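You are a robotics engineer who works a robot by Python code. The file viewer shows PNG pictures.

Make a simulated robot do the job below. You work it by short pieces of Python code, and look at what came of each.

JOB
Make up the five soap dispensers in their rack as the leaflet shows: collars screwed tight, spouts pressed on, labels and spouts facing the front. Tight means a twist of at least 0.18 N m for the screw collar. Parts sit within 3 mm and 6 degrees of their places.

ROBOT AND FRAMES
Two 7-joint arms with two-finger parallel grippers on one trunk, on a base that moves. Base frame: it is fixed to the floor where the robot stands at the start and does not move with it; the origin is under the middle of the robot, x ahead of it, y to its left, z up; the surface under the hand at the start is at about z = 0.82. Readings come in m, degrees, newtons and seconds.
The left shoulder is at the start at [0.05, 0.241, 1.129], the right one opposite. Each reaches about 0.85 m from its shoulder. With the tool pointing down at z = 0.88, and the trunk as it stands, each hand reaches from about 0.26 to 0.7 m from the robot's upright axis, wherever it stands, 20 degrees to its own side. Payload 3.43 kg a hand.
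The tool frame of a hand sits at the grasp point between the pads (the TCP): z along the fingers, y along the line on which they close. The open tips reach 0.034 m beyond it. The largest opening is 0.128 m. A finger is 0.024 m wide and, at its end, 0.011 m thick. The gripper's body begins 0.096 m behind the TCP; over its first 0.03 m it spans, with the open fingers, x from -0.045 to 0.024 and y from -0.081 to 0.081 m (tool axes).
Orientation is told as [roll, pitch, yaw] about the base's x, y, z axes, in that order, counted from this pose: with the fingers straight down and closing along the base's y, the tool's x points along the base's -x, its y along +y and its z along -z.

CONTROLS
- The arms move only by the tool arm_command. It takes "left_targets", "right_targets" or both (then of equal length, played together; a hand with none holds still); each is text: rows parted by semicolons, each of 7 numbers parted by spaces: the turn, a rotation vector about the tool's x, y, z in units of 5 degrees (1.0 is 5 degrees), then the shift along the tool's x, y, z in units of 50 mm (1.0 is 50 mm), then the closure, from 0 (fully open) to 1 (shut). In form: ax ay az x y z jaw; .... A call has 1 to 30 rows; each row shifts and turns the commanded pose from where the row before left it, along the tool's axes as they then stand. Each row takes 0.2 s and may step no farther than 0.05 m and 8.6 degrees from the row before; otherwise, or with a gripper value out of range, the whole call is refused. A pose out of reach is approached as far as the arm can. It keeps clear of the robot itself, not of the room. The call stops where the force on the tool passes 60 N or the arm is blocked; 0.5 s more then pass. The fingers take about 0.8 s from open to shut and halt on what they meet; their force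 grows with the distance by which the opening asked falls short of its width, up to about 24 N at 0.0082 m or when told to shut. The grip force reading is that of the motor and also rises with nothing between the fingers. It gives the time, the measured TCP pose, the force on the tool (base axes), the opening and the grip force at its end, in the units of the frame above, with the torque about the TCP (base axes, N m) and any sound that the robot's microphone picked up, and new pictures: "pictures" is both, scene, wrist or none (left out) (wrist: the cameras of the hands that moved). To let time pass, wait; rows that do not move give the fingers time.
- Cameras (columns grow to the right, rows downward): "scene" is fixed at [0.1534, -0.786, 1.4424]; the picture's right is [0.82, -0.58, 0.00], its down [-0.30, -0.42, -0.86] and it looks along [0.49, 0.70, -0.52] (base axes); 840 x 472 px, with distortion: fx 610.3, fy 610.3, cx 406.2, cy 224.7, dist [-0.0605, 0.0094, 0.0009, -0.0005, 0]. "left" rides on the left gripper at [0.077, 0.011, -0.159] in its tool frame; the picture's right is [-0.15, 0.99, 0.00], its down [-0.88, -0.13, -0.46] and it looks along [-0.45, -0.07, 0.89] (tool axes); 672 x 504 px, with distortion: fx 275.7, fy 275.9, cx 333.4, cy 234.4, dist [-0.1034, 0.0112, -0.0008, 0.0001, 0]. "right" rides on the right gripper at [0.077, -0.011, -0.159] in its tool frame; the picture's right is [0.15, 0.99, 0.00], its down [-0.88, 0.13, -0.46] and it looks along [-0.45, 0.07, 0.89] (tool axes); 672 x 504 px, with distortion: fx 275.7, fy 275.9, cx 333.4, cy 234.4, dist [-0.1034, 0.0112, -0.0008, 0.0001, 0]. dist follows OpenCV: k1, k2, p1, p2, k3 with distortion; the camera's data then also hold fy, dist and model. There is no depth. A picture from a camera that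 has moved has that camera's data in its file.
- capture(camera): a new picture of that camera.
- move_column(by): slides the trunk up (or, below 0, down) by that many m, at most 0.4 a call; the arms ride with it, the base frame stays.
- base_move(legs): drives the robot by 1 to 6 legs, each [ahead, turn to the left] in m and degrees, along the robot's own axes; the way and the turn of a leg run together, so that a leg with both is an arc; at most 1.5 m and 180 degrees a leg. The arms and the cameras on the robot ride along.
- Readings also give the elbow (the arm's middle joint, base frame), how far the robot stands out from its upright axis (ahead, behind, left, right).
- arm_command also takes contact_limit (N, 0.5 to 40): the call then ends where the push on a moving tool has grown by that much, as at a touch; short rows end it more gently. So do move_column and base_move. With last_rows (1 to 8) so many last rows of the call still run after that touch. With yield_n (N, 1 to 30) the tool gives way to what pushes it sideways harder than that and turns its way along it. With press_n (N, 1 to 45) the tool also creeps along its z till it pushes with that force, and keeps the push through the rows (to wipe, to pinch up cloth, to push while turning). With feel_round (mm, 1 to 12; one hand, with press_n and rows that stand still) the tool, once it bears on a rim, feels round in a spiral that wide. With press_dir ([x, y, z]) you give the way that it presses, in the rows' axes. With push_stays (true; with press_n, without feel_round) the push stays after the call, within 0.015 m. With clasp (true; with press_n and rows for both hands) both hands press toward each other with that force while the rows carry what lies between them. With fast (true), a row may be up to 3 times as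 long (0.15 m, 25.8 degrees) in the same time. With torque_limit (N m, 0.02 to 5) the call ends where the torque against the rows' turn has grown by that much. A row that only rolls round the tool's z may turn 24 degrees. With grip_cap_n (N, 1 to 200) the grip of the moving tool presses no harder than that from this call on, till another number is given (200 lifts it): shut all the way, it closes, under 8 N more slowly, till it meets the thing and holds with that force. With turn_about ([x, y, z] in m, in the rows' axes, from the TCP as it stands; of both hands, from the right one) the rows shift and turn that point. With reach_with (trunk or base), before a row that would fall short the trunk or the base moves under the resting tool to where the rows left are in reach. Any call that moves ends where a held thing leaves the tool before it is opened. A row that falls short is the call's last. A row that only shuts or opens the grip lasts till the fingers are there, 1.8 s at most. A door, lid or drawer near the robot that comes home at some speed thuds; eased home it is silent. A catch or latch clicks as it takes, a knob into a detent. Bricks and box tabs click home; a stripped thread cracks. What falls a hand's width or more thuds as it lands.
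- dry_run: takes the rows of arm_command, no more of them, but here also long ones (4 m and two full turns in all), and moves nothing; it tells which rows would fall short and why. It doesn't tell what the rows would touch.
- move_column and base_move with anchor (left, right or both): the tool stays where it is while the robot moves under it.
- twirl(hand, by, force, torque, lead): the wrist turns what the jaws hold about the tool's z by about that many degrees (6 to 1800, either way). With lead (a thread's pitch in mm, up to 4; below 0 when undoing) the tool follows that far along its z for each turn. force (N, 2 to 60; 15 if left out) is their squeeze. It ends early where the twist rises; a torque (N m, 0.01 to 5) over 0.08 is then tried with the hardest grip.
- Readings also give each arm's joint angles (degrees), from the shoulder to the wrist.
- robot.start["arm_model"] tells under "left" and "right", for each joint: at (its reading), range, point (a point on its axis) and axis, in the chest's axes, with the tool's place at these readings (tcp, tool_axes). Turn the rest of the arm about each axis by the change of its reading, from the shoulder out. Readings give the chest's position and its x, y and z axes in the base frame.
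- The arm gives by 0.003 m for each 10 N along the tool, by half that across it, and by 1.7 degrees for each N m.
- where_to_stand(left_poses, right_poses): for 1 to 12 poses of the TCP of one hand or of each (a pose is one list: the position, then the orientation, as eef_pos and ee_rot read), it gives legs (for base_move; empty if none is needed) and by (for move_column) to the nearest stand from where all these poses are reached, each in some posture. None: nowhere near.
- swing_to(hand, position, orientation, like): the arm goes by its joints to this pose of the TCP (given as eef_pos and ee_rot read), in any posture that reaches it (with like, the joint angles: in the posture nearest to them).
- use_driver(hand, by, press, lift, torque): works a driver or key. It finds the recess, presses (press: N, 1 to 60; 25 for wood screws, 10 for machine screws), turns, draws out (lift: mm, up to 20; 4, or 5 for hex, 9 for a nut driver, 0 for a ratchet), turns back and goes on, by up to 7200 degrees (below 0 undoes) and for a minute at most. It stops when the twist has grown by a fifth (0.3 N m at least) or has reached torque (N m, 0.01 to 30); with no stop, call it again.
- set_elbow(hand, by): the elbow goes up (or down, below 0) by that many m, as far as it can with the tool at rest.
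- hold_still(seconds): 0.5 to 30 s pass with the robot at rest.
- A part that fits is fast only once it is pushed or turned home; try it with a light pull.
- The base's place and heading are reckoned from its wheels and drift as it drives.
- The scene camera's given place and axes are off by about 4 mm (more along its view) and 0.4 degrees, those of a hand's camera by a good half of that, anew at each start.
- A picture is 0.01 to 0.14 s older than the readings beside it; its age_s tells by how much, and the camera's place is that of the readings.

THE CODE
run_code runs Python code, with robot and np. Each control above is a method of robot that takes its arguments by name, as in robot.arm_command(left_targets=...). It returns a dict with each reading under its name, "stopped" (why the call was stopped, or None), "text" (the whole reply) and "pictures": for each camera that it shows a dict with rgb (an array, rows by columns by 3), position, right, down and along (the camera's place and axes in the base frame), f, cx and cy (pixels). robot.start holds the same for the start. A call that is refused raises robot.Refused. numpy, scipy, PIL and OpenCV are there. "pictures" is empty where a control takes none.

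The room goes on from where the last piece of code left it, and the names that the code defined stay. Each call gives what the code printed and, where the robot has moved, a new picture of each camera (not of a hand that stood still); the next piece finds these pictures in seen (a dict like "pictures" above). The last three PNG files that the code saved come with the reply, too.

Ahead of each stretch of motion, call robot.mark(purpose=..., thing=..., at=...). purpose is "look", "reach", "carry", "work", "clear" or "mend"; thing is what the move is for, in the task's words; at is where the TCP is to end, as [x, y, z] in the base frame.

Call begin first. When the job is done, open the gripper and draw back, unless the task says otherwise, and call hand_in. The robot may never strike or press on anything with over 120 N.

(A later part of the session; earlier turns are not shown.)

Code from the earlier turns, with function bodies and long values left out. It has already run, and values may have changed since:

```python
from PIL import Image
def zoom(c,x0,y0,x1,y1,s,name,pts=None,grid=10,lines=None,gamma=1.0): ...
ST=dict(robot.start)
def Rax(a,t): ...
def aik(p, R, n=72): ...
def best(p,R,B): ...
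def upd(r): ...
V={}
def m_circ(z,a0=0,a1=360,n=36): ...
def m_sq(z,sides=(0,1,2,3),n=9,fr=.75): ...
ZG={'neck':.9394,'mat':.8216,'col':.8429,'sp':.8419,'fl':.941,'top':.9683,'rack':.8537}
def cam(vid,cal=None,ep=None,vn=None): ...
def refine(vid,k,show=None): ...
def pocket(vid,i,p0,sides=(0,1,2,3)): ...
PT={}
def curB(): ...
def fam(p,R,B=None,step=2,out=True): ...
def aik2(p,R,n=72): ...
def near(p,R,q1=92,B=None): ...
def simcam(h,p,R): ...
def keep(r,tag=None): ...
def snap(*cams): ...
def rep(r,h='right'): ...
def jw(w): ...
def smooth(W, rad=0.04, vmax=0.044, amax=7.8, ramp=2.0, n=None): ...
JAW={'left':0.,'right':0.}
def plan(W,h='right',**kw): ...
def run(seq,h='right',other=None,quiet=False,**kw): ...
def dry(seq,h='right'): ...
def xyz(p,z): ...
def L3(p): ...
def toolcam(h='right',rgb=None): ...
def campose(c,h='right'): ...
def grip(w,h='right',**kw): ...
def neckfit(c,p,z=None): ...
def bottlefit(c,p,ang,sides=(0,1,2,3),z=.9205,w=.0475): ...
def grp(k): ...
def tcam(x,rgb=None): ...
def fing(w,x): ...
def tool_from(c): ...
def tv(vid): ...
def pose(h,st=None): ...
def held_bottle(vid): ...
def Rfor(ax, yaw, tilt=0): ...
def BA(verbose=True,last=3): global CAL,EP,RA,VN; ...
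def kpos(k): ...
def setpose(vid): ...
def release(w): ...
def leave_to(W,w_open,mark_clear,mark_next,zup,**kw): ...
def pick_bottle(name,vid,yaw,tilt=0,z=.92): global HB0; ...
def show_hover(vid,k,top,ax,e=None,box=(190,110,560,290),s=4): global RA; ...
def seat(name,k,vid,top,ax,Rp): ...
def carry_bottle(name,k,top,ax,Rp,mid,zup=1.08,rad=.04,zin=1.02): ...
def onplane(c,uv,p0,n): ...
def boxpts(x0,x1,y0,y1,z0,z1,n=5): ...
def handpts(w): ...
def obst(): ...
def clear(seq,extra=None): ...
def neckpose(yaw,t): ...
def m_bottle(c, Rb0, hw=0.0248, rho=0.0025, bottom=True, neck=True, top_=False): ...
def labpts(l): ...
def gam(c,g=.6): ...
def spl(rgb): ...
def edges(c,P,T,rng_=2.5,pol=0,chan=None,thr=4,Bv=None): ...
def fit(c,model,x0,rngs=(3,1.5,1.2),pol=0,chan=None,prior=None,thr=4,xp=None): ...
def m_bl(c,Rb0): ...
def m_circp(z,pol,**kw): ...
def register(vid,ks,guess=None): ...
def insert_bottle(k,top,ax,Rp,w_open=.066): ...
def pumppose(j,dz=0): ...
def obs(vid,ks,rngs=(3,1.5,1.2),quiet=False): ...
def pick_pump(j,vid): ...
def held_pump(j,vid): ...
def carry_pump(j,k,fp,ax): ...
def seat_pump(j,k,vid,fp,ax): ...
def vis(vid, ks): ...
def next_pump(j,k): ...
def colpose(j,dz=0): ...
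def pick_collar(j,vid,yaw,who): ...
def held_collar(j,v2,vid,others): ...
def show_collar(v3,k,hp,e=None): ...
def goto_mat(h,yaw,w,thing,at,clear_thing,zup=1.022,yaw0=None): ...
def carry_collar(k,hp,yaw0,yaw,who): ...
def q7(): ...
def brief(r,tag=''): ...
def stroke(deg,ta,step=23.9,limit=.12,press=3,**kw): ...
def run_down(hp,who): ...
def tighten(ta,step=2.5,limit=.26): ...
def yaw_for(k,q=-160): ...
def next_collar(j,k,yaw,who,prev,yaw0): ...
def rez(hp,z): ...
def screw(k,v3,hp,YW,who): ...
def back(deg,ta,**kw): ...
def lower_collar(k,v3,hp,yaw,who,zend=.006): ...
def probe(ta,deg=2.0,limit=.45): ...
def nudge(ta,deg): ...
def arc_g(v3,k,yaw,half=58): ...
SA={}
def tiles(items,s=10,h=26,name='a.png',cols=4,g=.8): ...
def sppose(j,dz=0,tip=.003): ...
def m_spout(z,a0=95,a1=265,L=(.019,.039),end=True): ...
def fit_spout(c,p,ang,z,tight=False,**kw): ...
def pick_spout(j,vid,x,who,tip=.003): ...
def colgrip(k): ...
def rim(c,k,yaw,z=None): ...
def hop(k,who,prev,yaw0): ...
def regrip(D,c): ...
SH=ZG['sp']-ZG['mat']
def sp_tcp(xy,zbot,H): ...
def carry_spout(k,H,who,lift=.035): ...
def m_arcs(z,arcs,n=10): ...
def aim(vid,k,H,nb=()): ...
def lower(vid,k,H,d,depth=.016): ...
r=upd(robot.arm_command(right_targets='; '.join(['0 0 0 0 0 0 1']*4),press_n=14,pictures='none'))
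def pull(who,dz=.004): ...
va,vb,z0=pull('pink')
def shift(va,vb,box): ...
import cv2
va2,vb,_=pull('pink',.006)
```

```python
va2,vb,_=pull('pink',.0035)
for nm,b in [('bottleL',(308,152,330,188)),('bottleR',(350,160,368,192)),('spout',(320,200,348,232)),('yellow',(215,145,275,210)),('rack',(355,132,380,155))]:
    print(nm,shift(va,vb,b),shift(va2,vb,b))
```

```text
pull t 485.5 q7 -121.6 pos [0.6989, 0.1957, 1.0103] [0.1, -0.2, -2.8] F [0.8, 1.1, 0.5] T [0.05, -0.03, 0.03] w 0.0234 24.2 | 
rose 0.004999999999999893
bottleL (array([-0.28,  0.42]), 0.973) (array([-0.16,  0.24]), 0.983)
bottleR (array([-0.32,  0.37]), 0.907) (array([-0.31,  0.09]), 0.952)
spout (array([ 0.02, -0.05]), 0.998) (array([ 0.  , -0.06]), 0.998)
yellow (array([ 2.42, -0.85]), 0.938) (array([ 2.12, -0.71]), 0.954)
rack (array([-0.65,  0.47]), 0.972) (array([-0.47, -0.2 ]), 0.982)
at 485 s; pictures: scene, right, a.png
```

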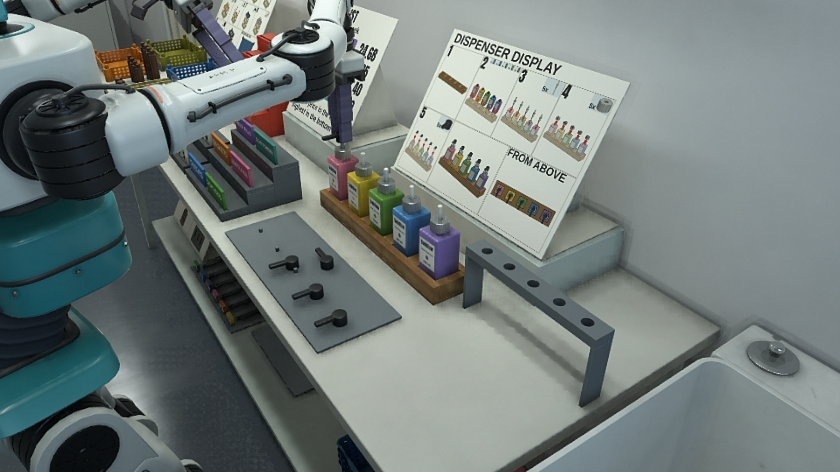

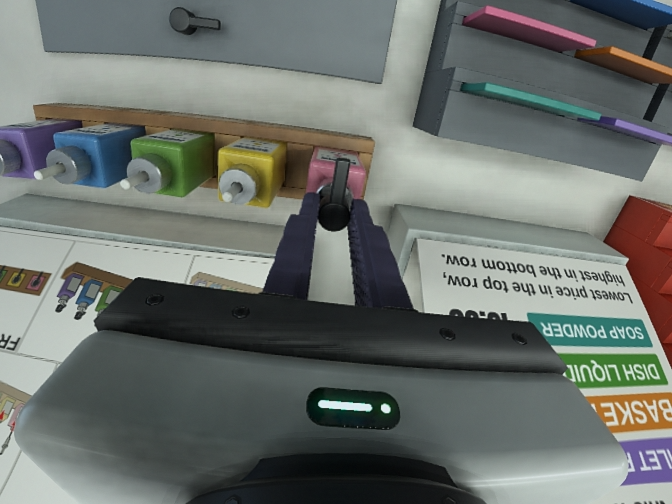

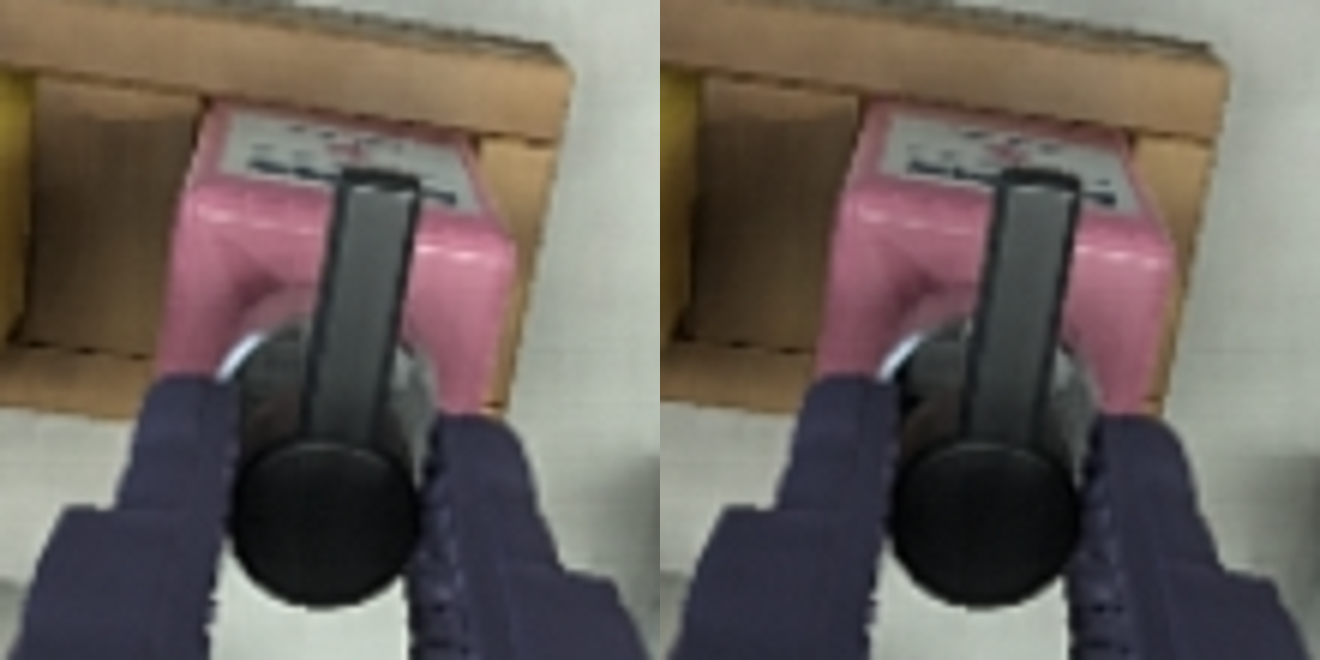

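```python
def setback(who,z0,extra=.001):
    dz=ST['right_eef_pos'][2]-z0+extra
    robot.mark(purpose='carry',thing='%s bottle back down in the rack'%who,at=L3(pose('right')[0]-[0,0,dz]))
    r=upd(robot.arm_command(right_targets='; '.join(['0 0 0 0 0 %.4f 1'%(dz/3/.05)]*3),contact_limit=3,pictures='none')); brief(r,'down'); return r
r=setback('pink',1.0048)
```

```text
down t 486.4 q7 -121.6 pos [0.6993, 0.1964, 1.0051] [0.1, -0.1, -2.8] F [1.0, -0.7, 1.1] T [0.01, -0.03, 0.01] w 0.0234 24.0 |
at 486 s; pictures: scene, right
```

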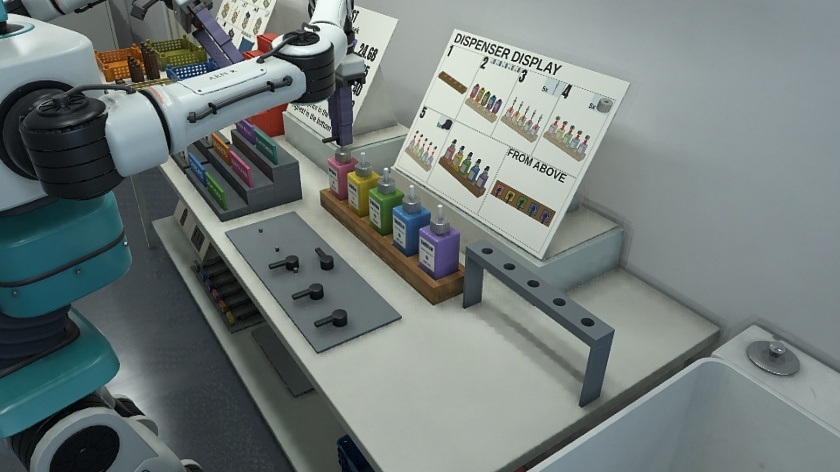

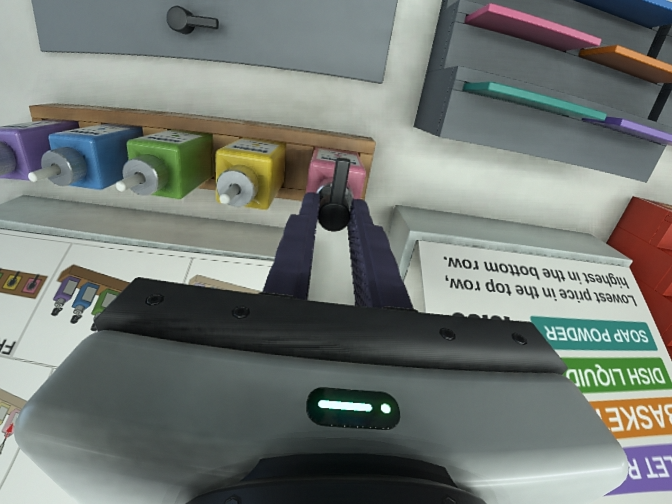

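```python
def next_spout(j,prev,who,tip=.007):
    p,R=pose('right')
    robot.mark(purpose='clear',thing='spout of the %s bottle'%prev,at=L3(xyz(p,1.038)))
    r=upd(robot.arm_command(right_targets='0 0 0 0 0 0 %.4f'%jw(.038),pictures='none')); JAW['right']=jw(.038); brief(r,'open')
    vid=goto_mat(sppose(j,.031,.003),SA[j]-180,.038,'spout for the %s bottle'%who,sppose(j,0,tip),'',zup=1.038)
    x,e=fit_spout(gam(cam(vid)),PT['s%d'%j],SA[j],ZG['sp'])
    print(x[:2]-tool_from(cam(vid))[0][:2], tool_from(cam(vid))[0])
    zoom(cam(vid),285,130,385,240,8,'a.png',pts=e,gamma=.6)
    return vid,x
vid,x=next_spout(2,'pink','yellow',.015)
```

```text
open t 486.9 q7 -121.6 pos [0.6989, 0.1963, 1.0048] [0.1, -0.1, -2.8] F [-0.1, -0.2, 0.0] T [0.01, -0.03, 0.0] w 0.0381 0.0 | 
11 every row is in reach
t 489.6 stop: None pos [0.5072, 0.0565, 0.8916] [-0.1, 0.1, -7.1] F [-0.1, 0.5, -0.9] T [-0.01, 0.02, 0.0] w 0.0381 0.0 q [76.8, 45.2, -87.2, 119.8, -101.3, 89.0, -84.2] cz 1.1881
   >> right joints allow a turn about the tool's z of: [260.0, -90.0]
   >> stops so far: 1, the hardest at 62 N
spout [0.5079 0.0579] 173.9 [11.61  4.94 41.92] 0.07 45
[-0.001   0.0016] [0.5089 0.0563 0.8903]
at 490 s; pictures: scene, right, a.png
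```

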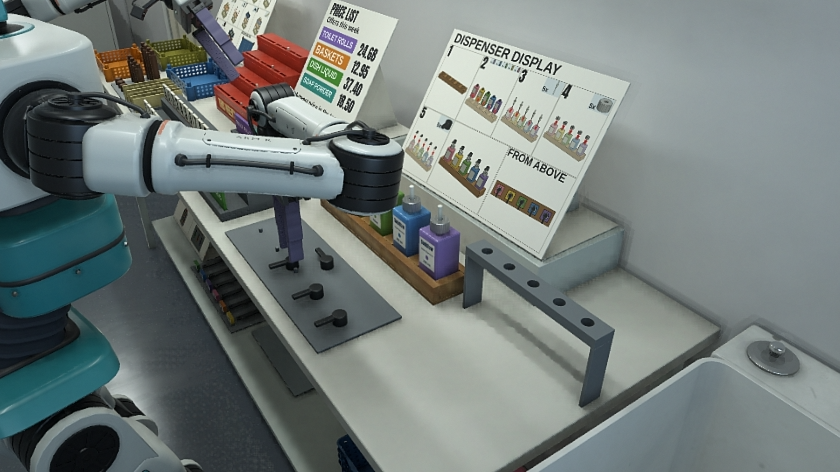

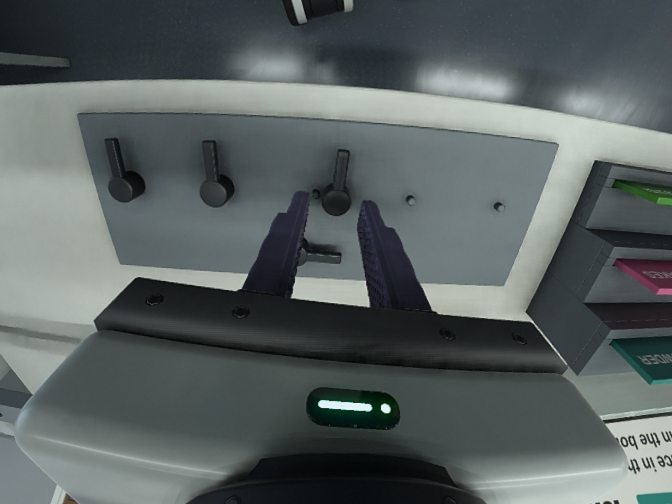

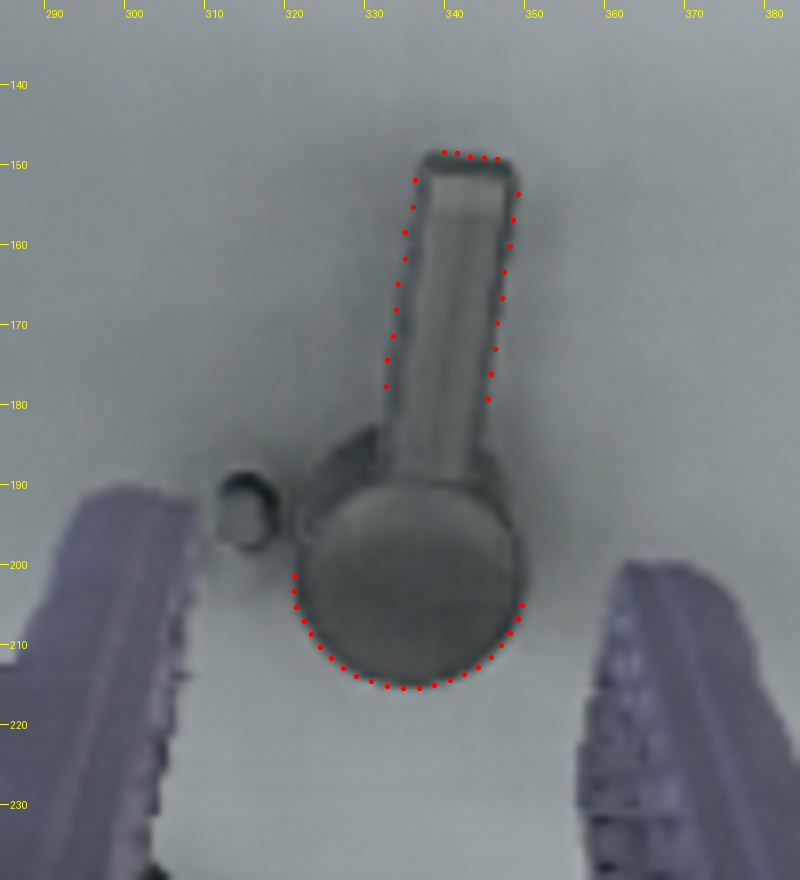

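```python
H=pick_spout(2,vid,x,'yellow',tip=.0143)
print(H)
```

```text
down t 491.0 q7 -85.5 pos [0.5056, 0.0576, 0.87] [0.1, 0.6, -6.2] F [-1.1, 0.0, 0.2] T [-0.01, -0.03, 0.02] w 0.0362 0.0 | 
grip t 491.8 q7 -85.5 pos [0.5056, 0.0576, 0.87] [0.1, 0.6, -6.2] F [-0.8, 0.0, -0.3] T [0.01, 0.04, 0.01] w 0.0229 23.9 | 
spout [0.5067 0.0582] 174.3 [11.8   4.99 42.18] 0.16 45
held top centre mm [ 0.45 -0.1  28.91] nozzle off 0.5 tool [0.5074 0.0582 0.8714] [ 0.0282  0.4475 -6.1918]
(array([ 0.0004, -0.0001,  0.0289]), np.float64(0.47809450986597124), np.float64(-6.125539022814991), '75right')
at 492 s; pictures: scene, right, a.png
```

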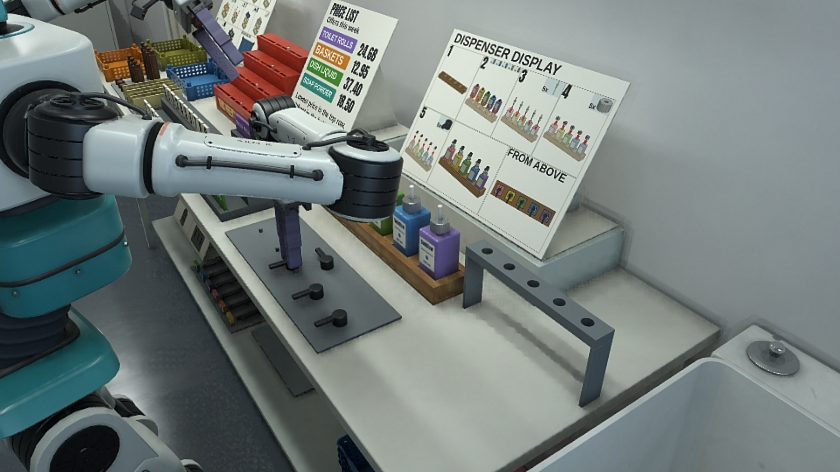

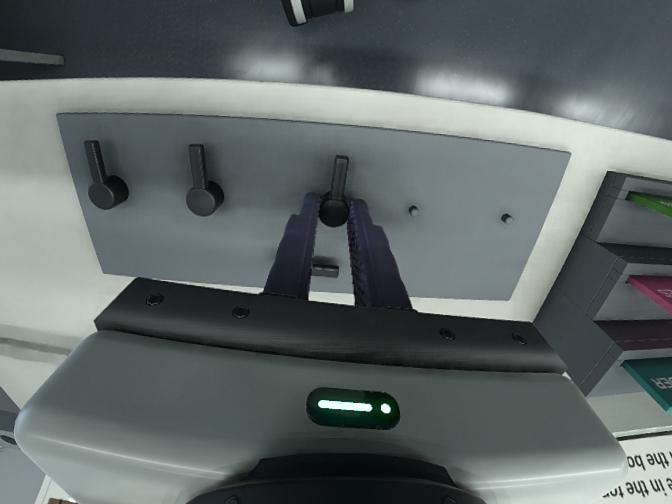

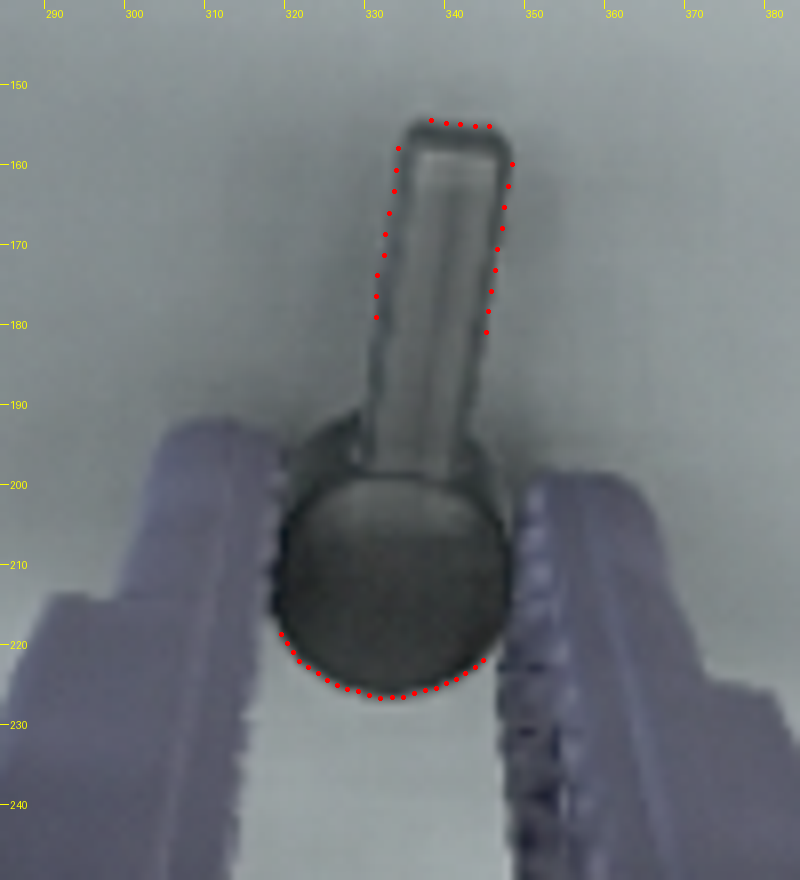

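```python
vid=carry_spout(2,H,'yellow')
d0,ds=aim(vid,2,H,(3,))
```

```text
10 every row is in reach
t 494.2 stop: None pos [0.6957, 0.1135, 1.03] [0.2, -0.3, -3.2] F [0.6, -0.7, -0.9] T [0.0, 0.0, 0.04] w 0.0229 24.2 q [93.0, 22.5, -80.0, 65.7, -92.3, 100.9, -119.3] cz 1.1881
   >> right joints allow a turn about the tool's z of: [290.0, -50.0]
   >> stops so far: 1, the hardest at 62 N
own rim [-1.42 -0.04] 0.19 20
rim 3 [-0.84  1.47] 0.25 15.5
spout [0.6965 0.1154] 177.2 [11.8   4.98 42.18] 0.17 45
held now [ 0.38 -0.08 28.91] bottom at [0.6965 0.1154 0.9816]
at 494 s; pictures: scene, right, a.png
```

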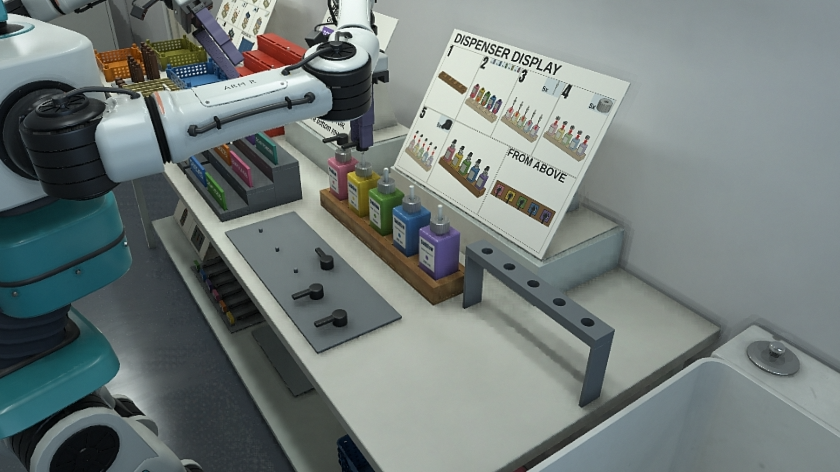

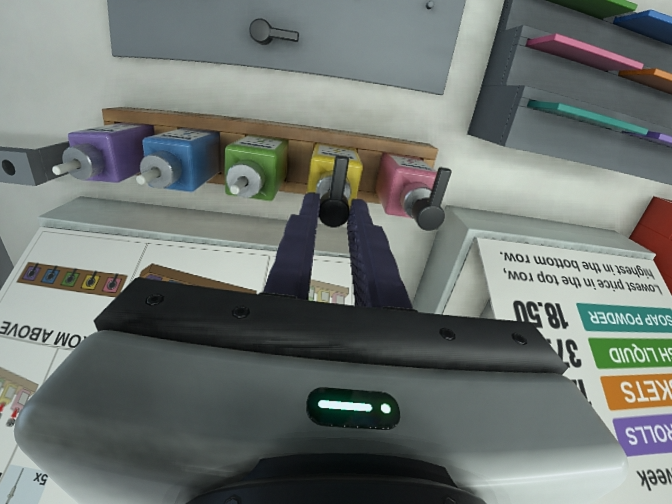

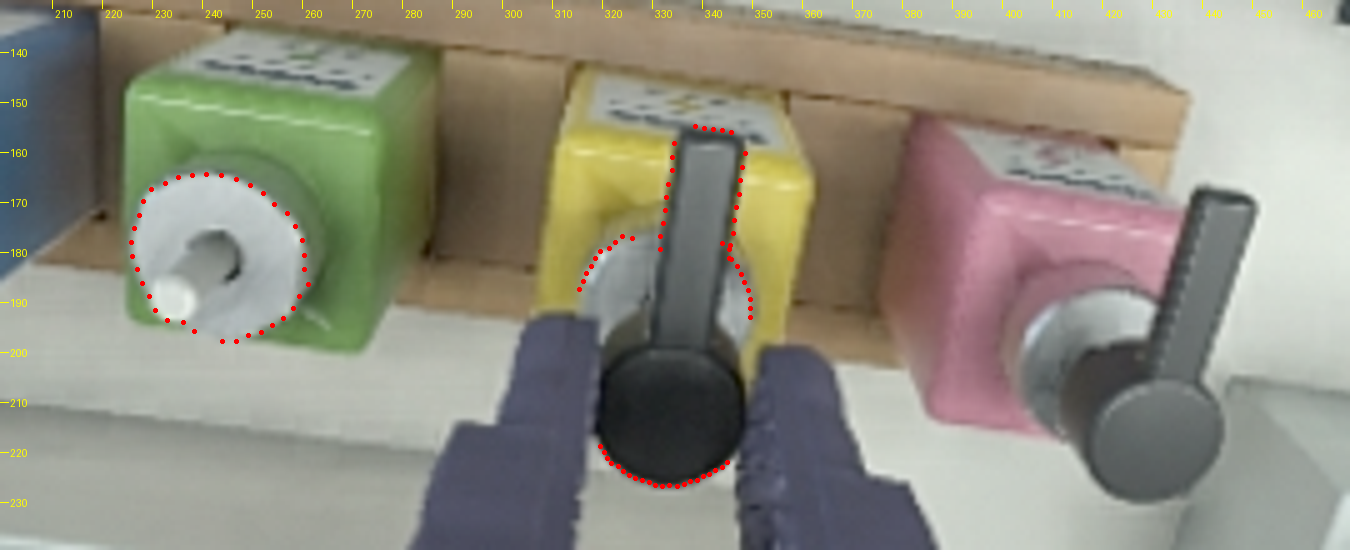

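```python
r=lower(vid,2,H,np.array([-.0012,.0001]))
```

```text
lower t 496.1 q7 -118.8 pos [0.697, 0.1147, 1.0122] [-0.1, -0.3, -3.7] F [0.7, 0.0, -0.4] T [0.06, -0.05, -0.03] w 0.0229 24.1 | stopped in row 7 (right hand): the force on the tool changed by as much as was asked; the  heard: snap
bottom at [0.6966 0.1145 0.9635] tgt [0.6969 0.1148]
at 496 s; pictures: scene, right
```

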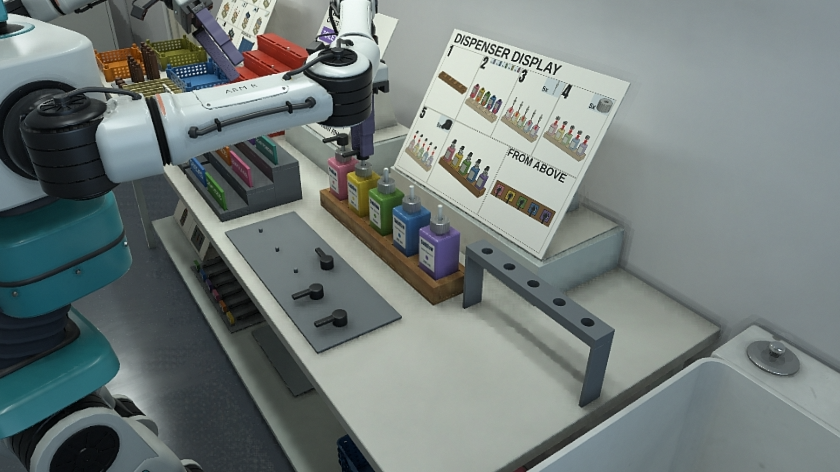

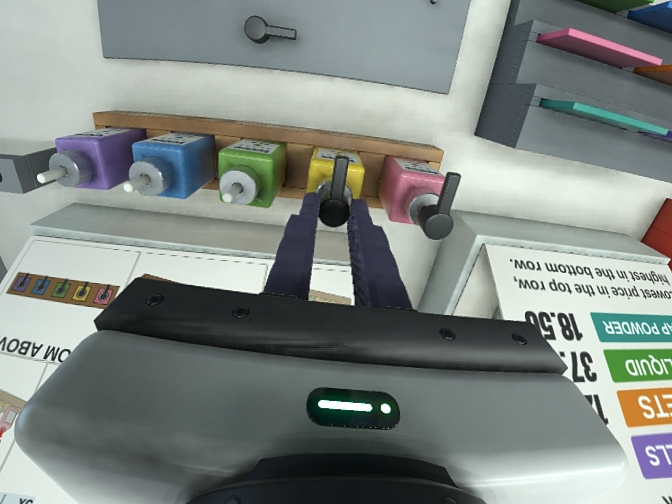

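```python
def press_pull(who,up=.012):
    z0=ST['right_eef_pos'][2]
    robot.mark(purpose='work',thing='press the spout home on the %s bottle'%who,at=L3(pose('right')[0]-[0,0,.001]))
    r=upd(robot.arm_command(right_targets='; '.join(['0 0 0 0 0 0 1']*4),press_n=14,pictures='none')); brief(r,'press'); print('sank',round(z0-r['right_eef_pos'][2],4))
    va='%dright'%snap('right'); z1=ST['right_eef_pos'][2]
    robot.mark(purpose='work',thing='light pull on the spout of the %s bottle'%who,at=L3(pose('right')[0]+[0,0,.004]))
    r=upd(robot.arm_command(right_targets='; '.join(['0 0 0 0 0 %.4f 1'%(-up/3/.05)]*3),pictures='none')); brief(r,'pull'); print('rose',round(r['right_eef_pos'][2]-z1,4))
    vb='%dright'%snap('right')
    A=[Image.fromarray(V[v][1]['rgb']).crop((280,130,390,240)).resize((660,660),Image.BICUBIC) for v in (va,vb)]
    im=Image.new('RGB',(1320,660)); im.paste(A[0],(0,0)); im.paste(A[1],(660,0)); im.save('a.png')
    for nm,b in [('bottleL',(310,156,330,188)),('bottleR',(350,162,364,192)),('spout',(320,200,348,228)),('left nb',(215,145,275,210)),('right nb',(395,165,450,230))]:
        try: print(nm,shift(va,vb,b))
        except Exception as ex: print(nm,'?')
    return va,vb,z1
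va,vb,z1=press_pull('yellow')
```

```text
press t 497.1 q7 -118.7 pos [0.6971, 0.1144, 1.012] [0.2, -0.5, -3.7] F [0.2, 0.6, 13.6] T [0.02, -0.01, 0.02] w 0.0229 23.9 | 
sank 0.0002
pull t 498.1 q7 -118.9 pos [0.6972, 0.1133, 1.015] [0.1, -0.1, -3.7] F [-0.2, 0.4, -1.0] T [0.1, -0.04, 0.02] w 0.0229 24.2 | 
rose 0.003
bottleL (array([-0.03,  0.36]), 0.978)
bottleR (array([0.03, 0.37]), 0.988)
spout (array([0.02, 0.03]), 0.999)
left nb (array([ 1.69, -0.64]), 0.969)
right nb (array([-1.09, -0.91]), 0.968)
at 498 s; pictures: scene, right, a.png
```

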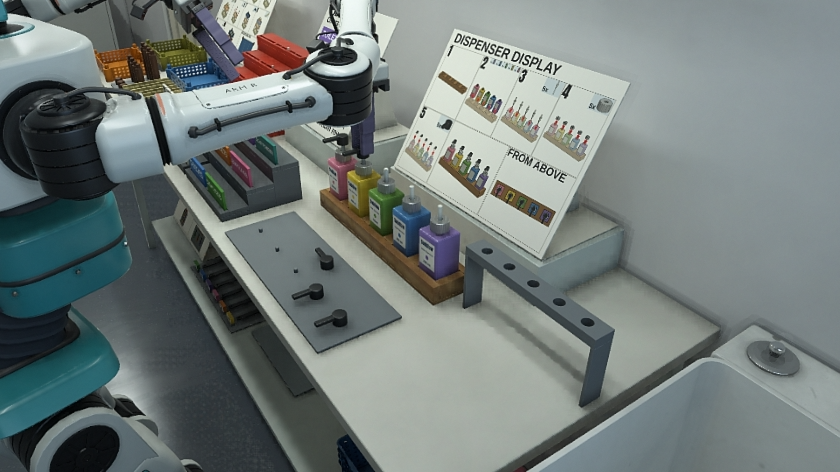

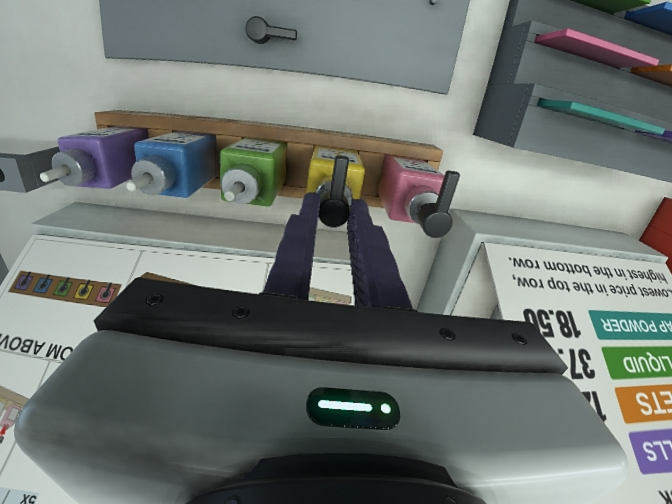

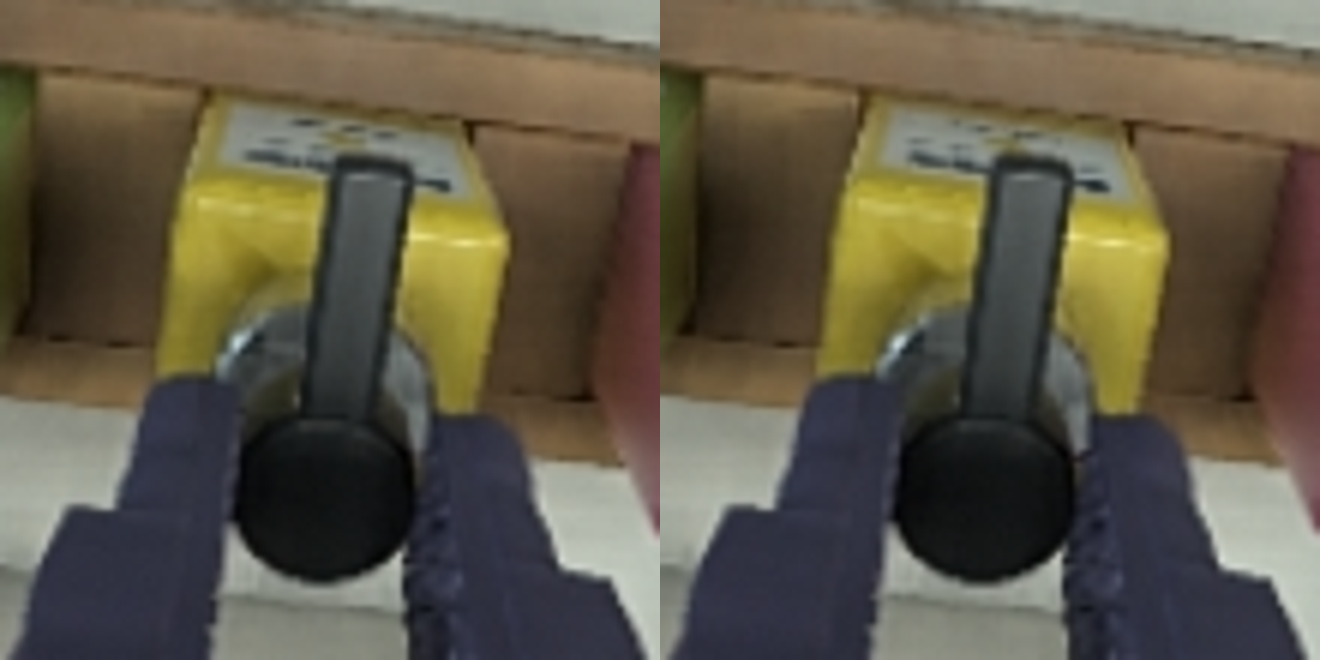

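```python
r=setback('yellow',z1+.0002)
if abs(ST['right_eef_pos'][2]-z1)<.0015:
    vid,x=next_spout(3,'yellow','green')
```

```text
down t 499.5 q7 -119.0 pos [0.6959, 0.114, 1.0118] [0.0, -0.1, -3.7] F [-0.3, 0.9, 0.4] T [0.11, 0.02, 0.04] w 0.0229 23.9 | stopped in row 3 (right hand): the force on the tool changed by as much as was asked; the 
open t 500.3 q7 -118.9 pos [0.6963, 0.113, 1.0109] [0.0, -0.1, -3.7] F [-0.3, 0.5, -0.1] T [0.03, -0.02, -0.01] w 0.0377 0.1 | 
14 every row is in reach
t 503.5 stop: None pos [0.5558, 0.0223, 0.8909] [-0.1, 0.1, -95.0] F [0.0, -0.6, 0.4] T [0.02, 0.0, 0.03] w 0.0377 0.2 q [74.8, 49.8, -83.1, 112.7, -100.8, 89.4, -8.2] cz 1.1891
   >> right joints allow a turn about the tool's z of: [180.0, -160.0]
   >> stops so far: 1, the hardest at 62 N
spout [0.5586 0.0225] 85.0 [11.79  4.97 42.25] 0.07 45
[ 0.0009 -0.0007] [0.5577 0.0232 0.8919]
at 504 s; pictures: scene, right, a.png
```

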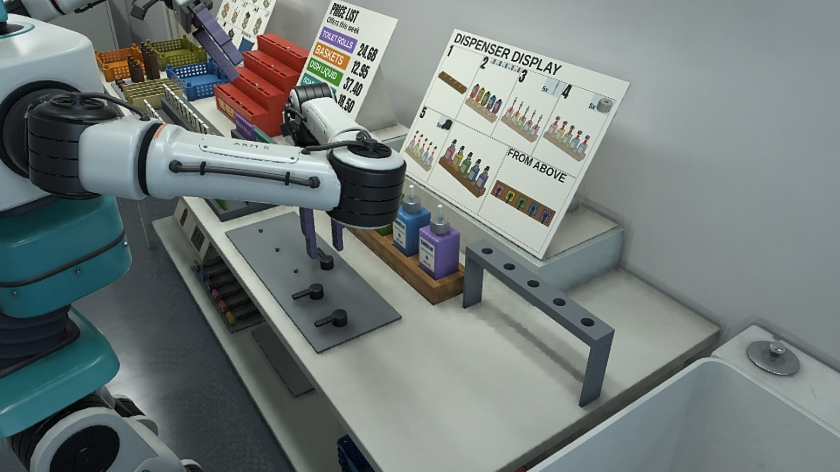

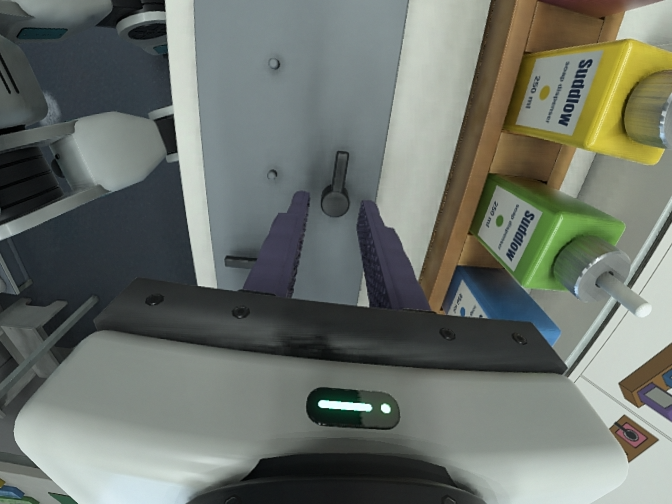

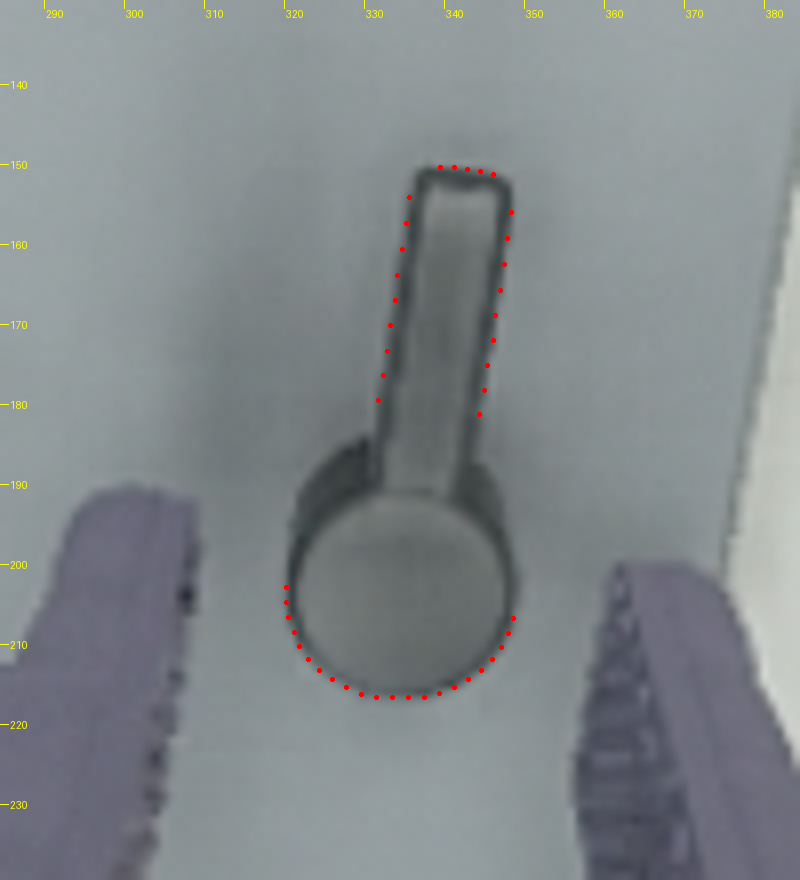

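```python
H=pick_spout(3,vid,x,'green',tip=.007)
print(H)
```

```text
down t 505.4 q7 -9.3 pos [0.5571, 0.0224, 0.8637] [-0.2, 0.1, -95.0] F [0.7, 0.2, -0.2] T [0.02, -0.01, 0.01] w 0.0368 0.0 | 
grip t 506.1 q7 -9.3 pos [0.5571, 0.0224, 0.8637] [-0.2, 0.1, -95.0] F [0.3, -0.4, 0.8] T [0.0, 0.01, -0.01] w 0.0233 23.9 | 
spout [0.5595 0.0226] 85.8 [11.82  5.   42.2 ] 0.07 45
held top centre mm [ 0.33 -0.13 21.85] nozzle off 0.7 tool [0.5597 0.0223 0.8639] [ -0.2346   0.0129 -94.9777]
(array([ 0.0003, -0.0001,  0.0218]), np.float64(0.740200683155822), np.float64(-94.95992747158995), '80right')
at 506 s; pictures: scene, right, a.png
```

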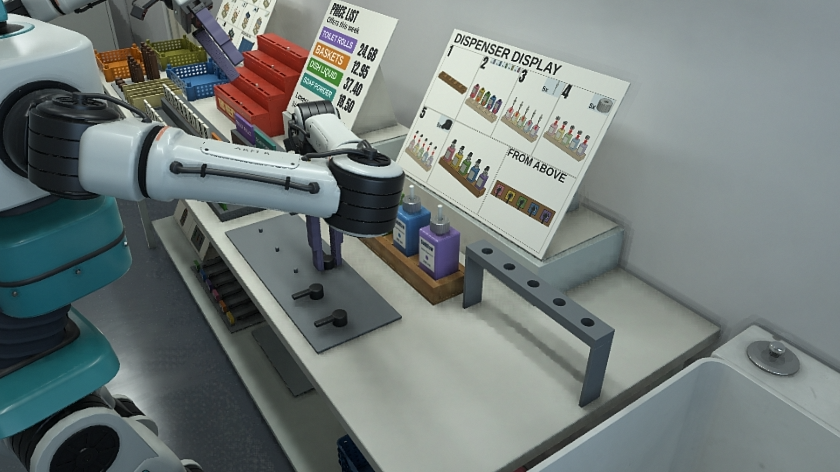

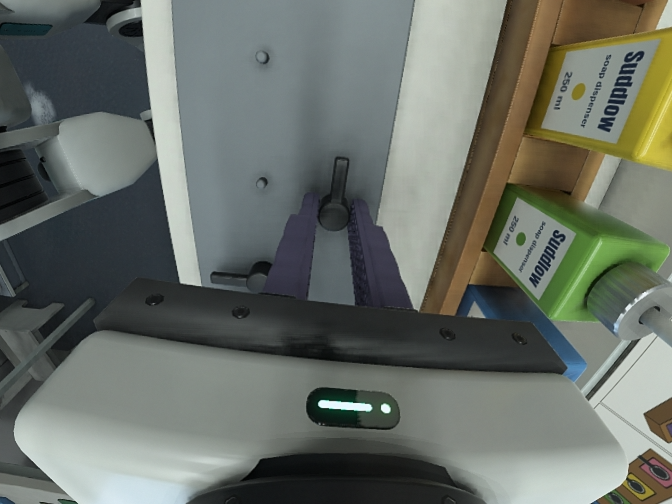

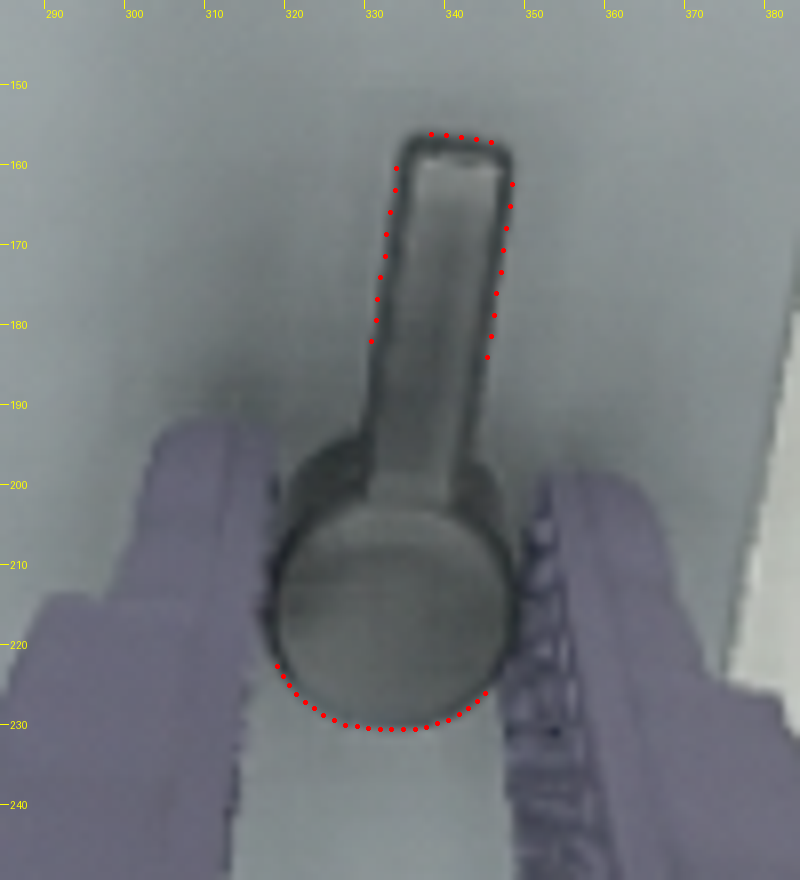

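```python
vid=carry_spout(3,H,'green')
d0,ds=aim(vid,3,H,(4,))
```

```text
14 every row is in reach
t 509.3 stop: None pos [0.692, 0.034, 1.0211] [-0.2, -0.1, -4.0] F [0.8, 0.6, 0.3] T [0.01, 0.02, 0.01] w 0.0232 23.7 q [90.4, 35.8, -78.2, 76.5, -92.8, 101.8, -121.4] cz 1.1899
   >> right joints allow a turn about the tool's z of: [290.0, -50.0]
   >> stops so far: 1, the hardest at 62 N
own rim [-0.61 -0.65] 0.07 19
rim 4 [0.83 0.85] 0.27 15.48
spout [0.6952 0.0331] 176.8 [11.43  4.99 42.2 ] 0.07 45
held now [ 0.11 -0.04 21.85] bottom at [0.695  0.0329 0.9789]
at 509 s; pictures: scene, right, a.png
```

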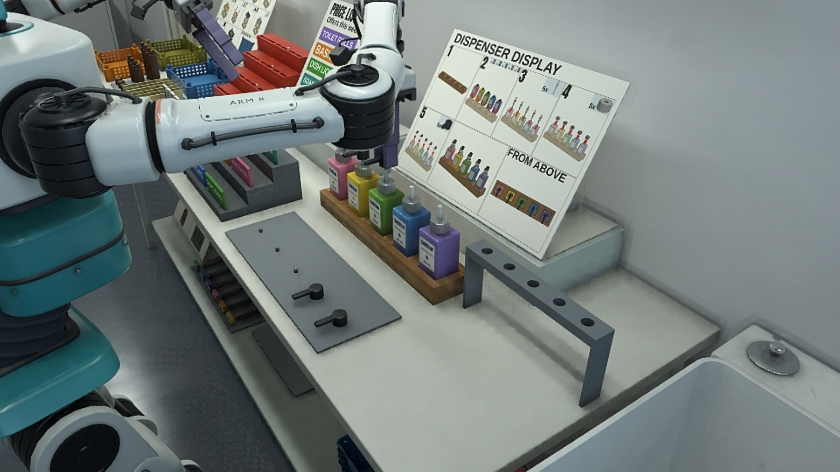

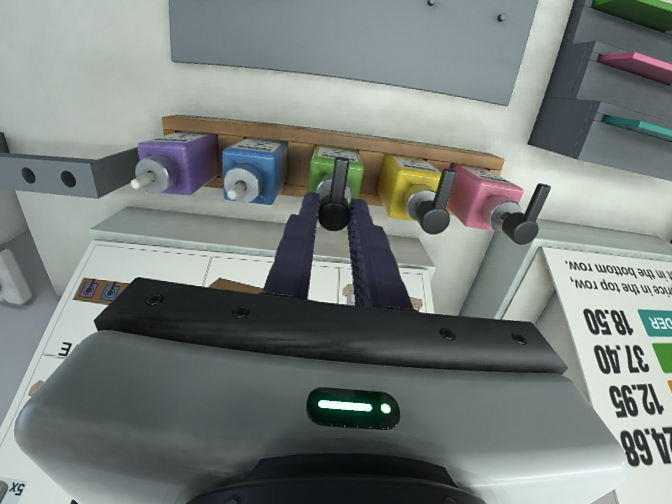

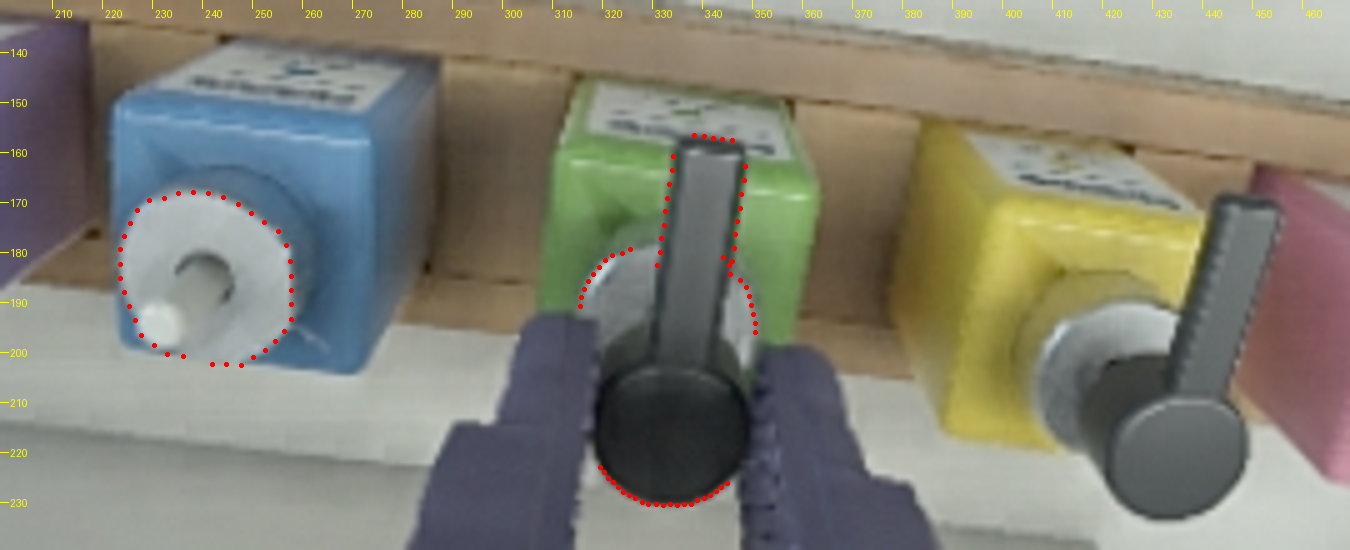

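```python
def seat(vid,k,H,d,who):
    r=lower(vid,k,H,np.array(d))
    p,R=pose('right'); zb=(p+R@(H[0]+[0,0,SH]))[2]
    if 'snap' in r['text'] and zb<.967: return press_pull(who)
    print('no snap / too high',zb); return None,None,None
va,vb,z1=seat(vid,3,H,[-.0003,-.0005],'green')
```

```text
lower t 511.1 q7 -121.8 pos [0.6934, 0.0316, 1.0053] [0.1, -0.2, -3.6] F [0.0, -0.4, 0.7] T [-0.04, 0.0, 0.01] w 0.0232 23.7 | stopped in row 6 (right hand): the force on the tool changed by as much as was asked; the  heard: snap
bottom at [0.6937 0.0331 0.963 ] tgt [0.6949 0.0323]
press t 512.2 q7 -121.7 pos [0.6921, 0.0341, 1.003] [0.3, -0.6, -3.4] F [2.0, -1.6, 14.1] T [-0.07, -0.01, 0.01] w 0.0232 23.8 | 
sank 0.0023
pull t 513.3 q7 -121.7 pos [0.6918, 0.0329, 1.0071] [0.2, -0.3, -3.4] F [0.3, 0.9, -1.9] T [0.01, -0.14, 0.0] w 0.0232 23.6 | 
rose 0.0041
bottleL (array([-0.14,  0.62]), 0.959)
bottleR (array([-0.17,  0.58]), 0.932)
spout (array([ 0.03, -0.03]), 0.992)
left nb (array([1.21, 0.06]), 0.964)
right nb (array([-1.69,  0.08]), 0.971)
at 513 s; pictures: scene, right, a.png
```

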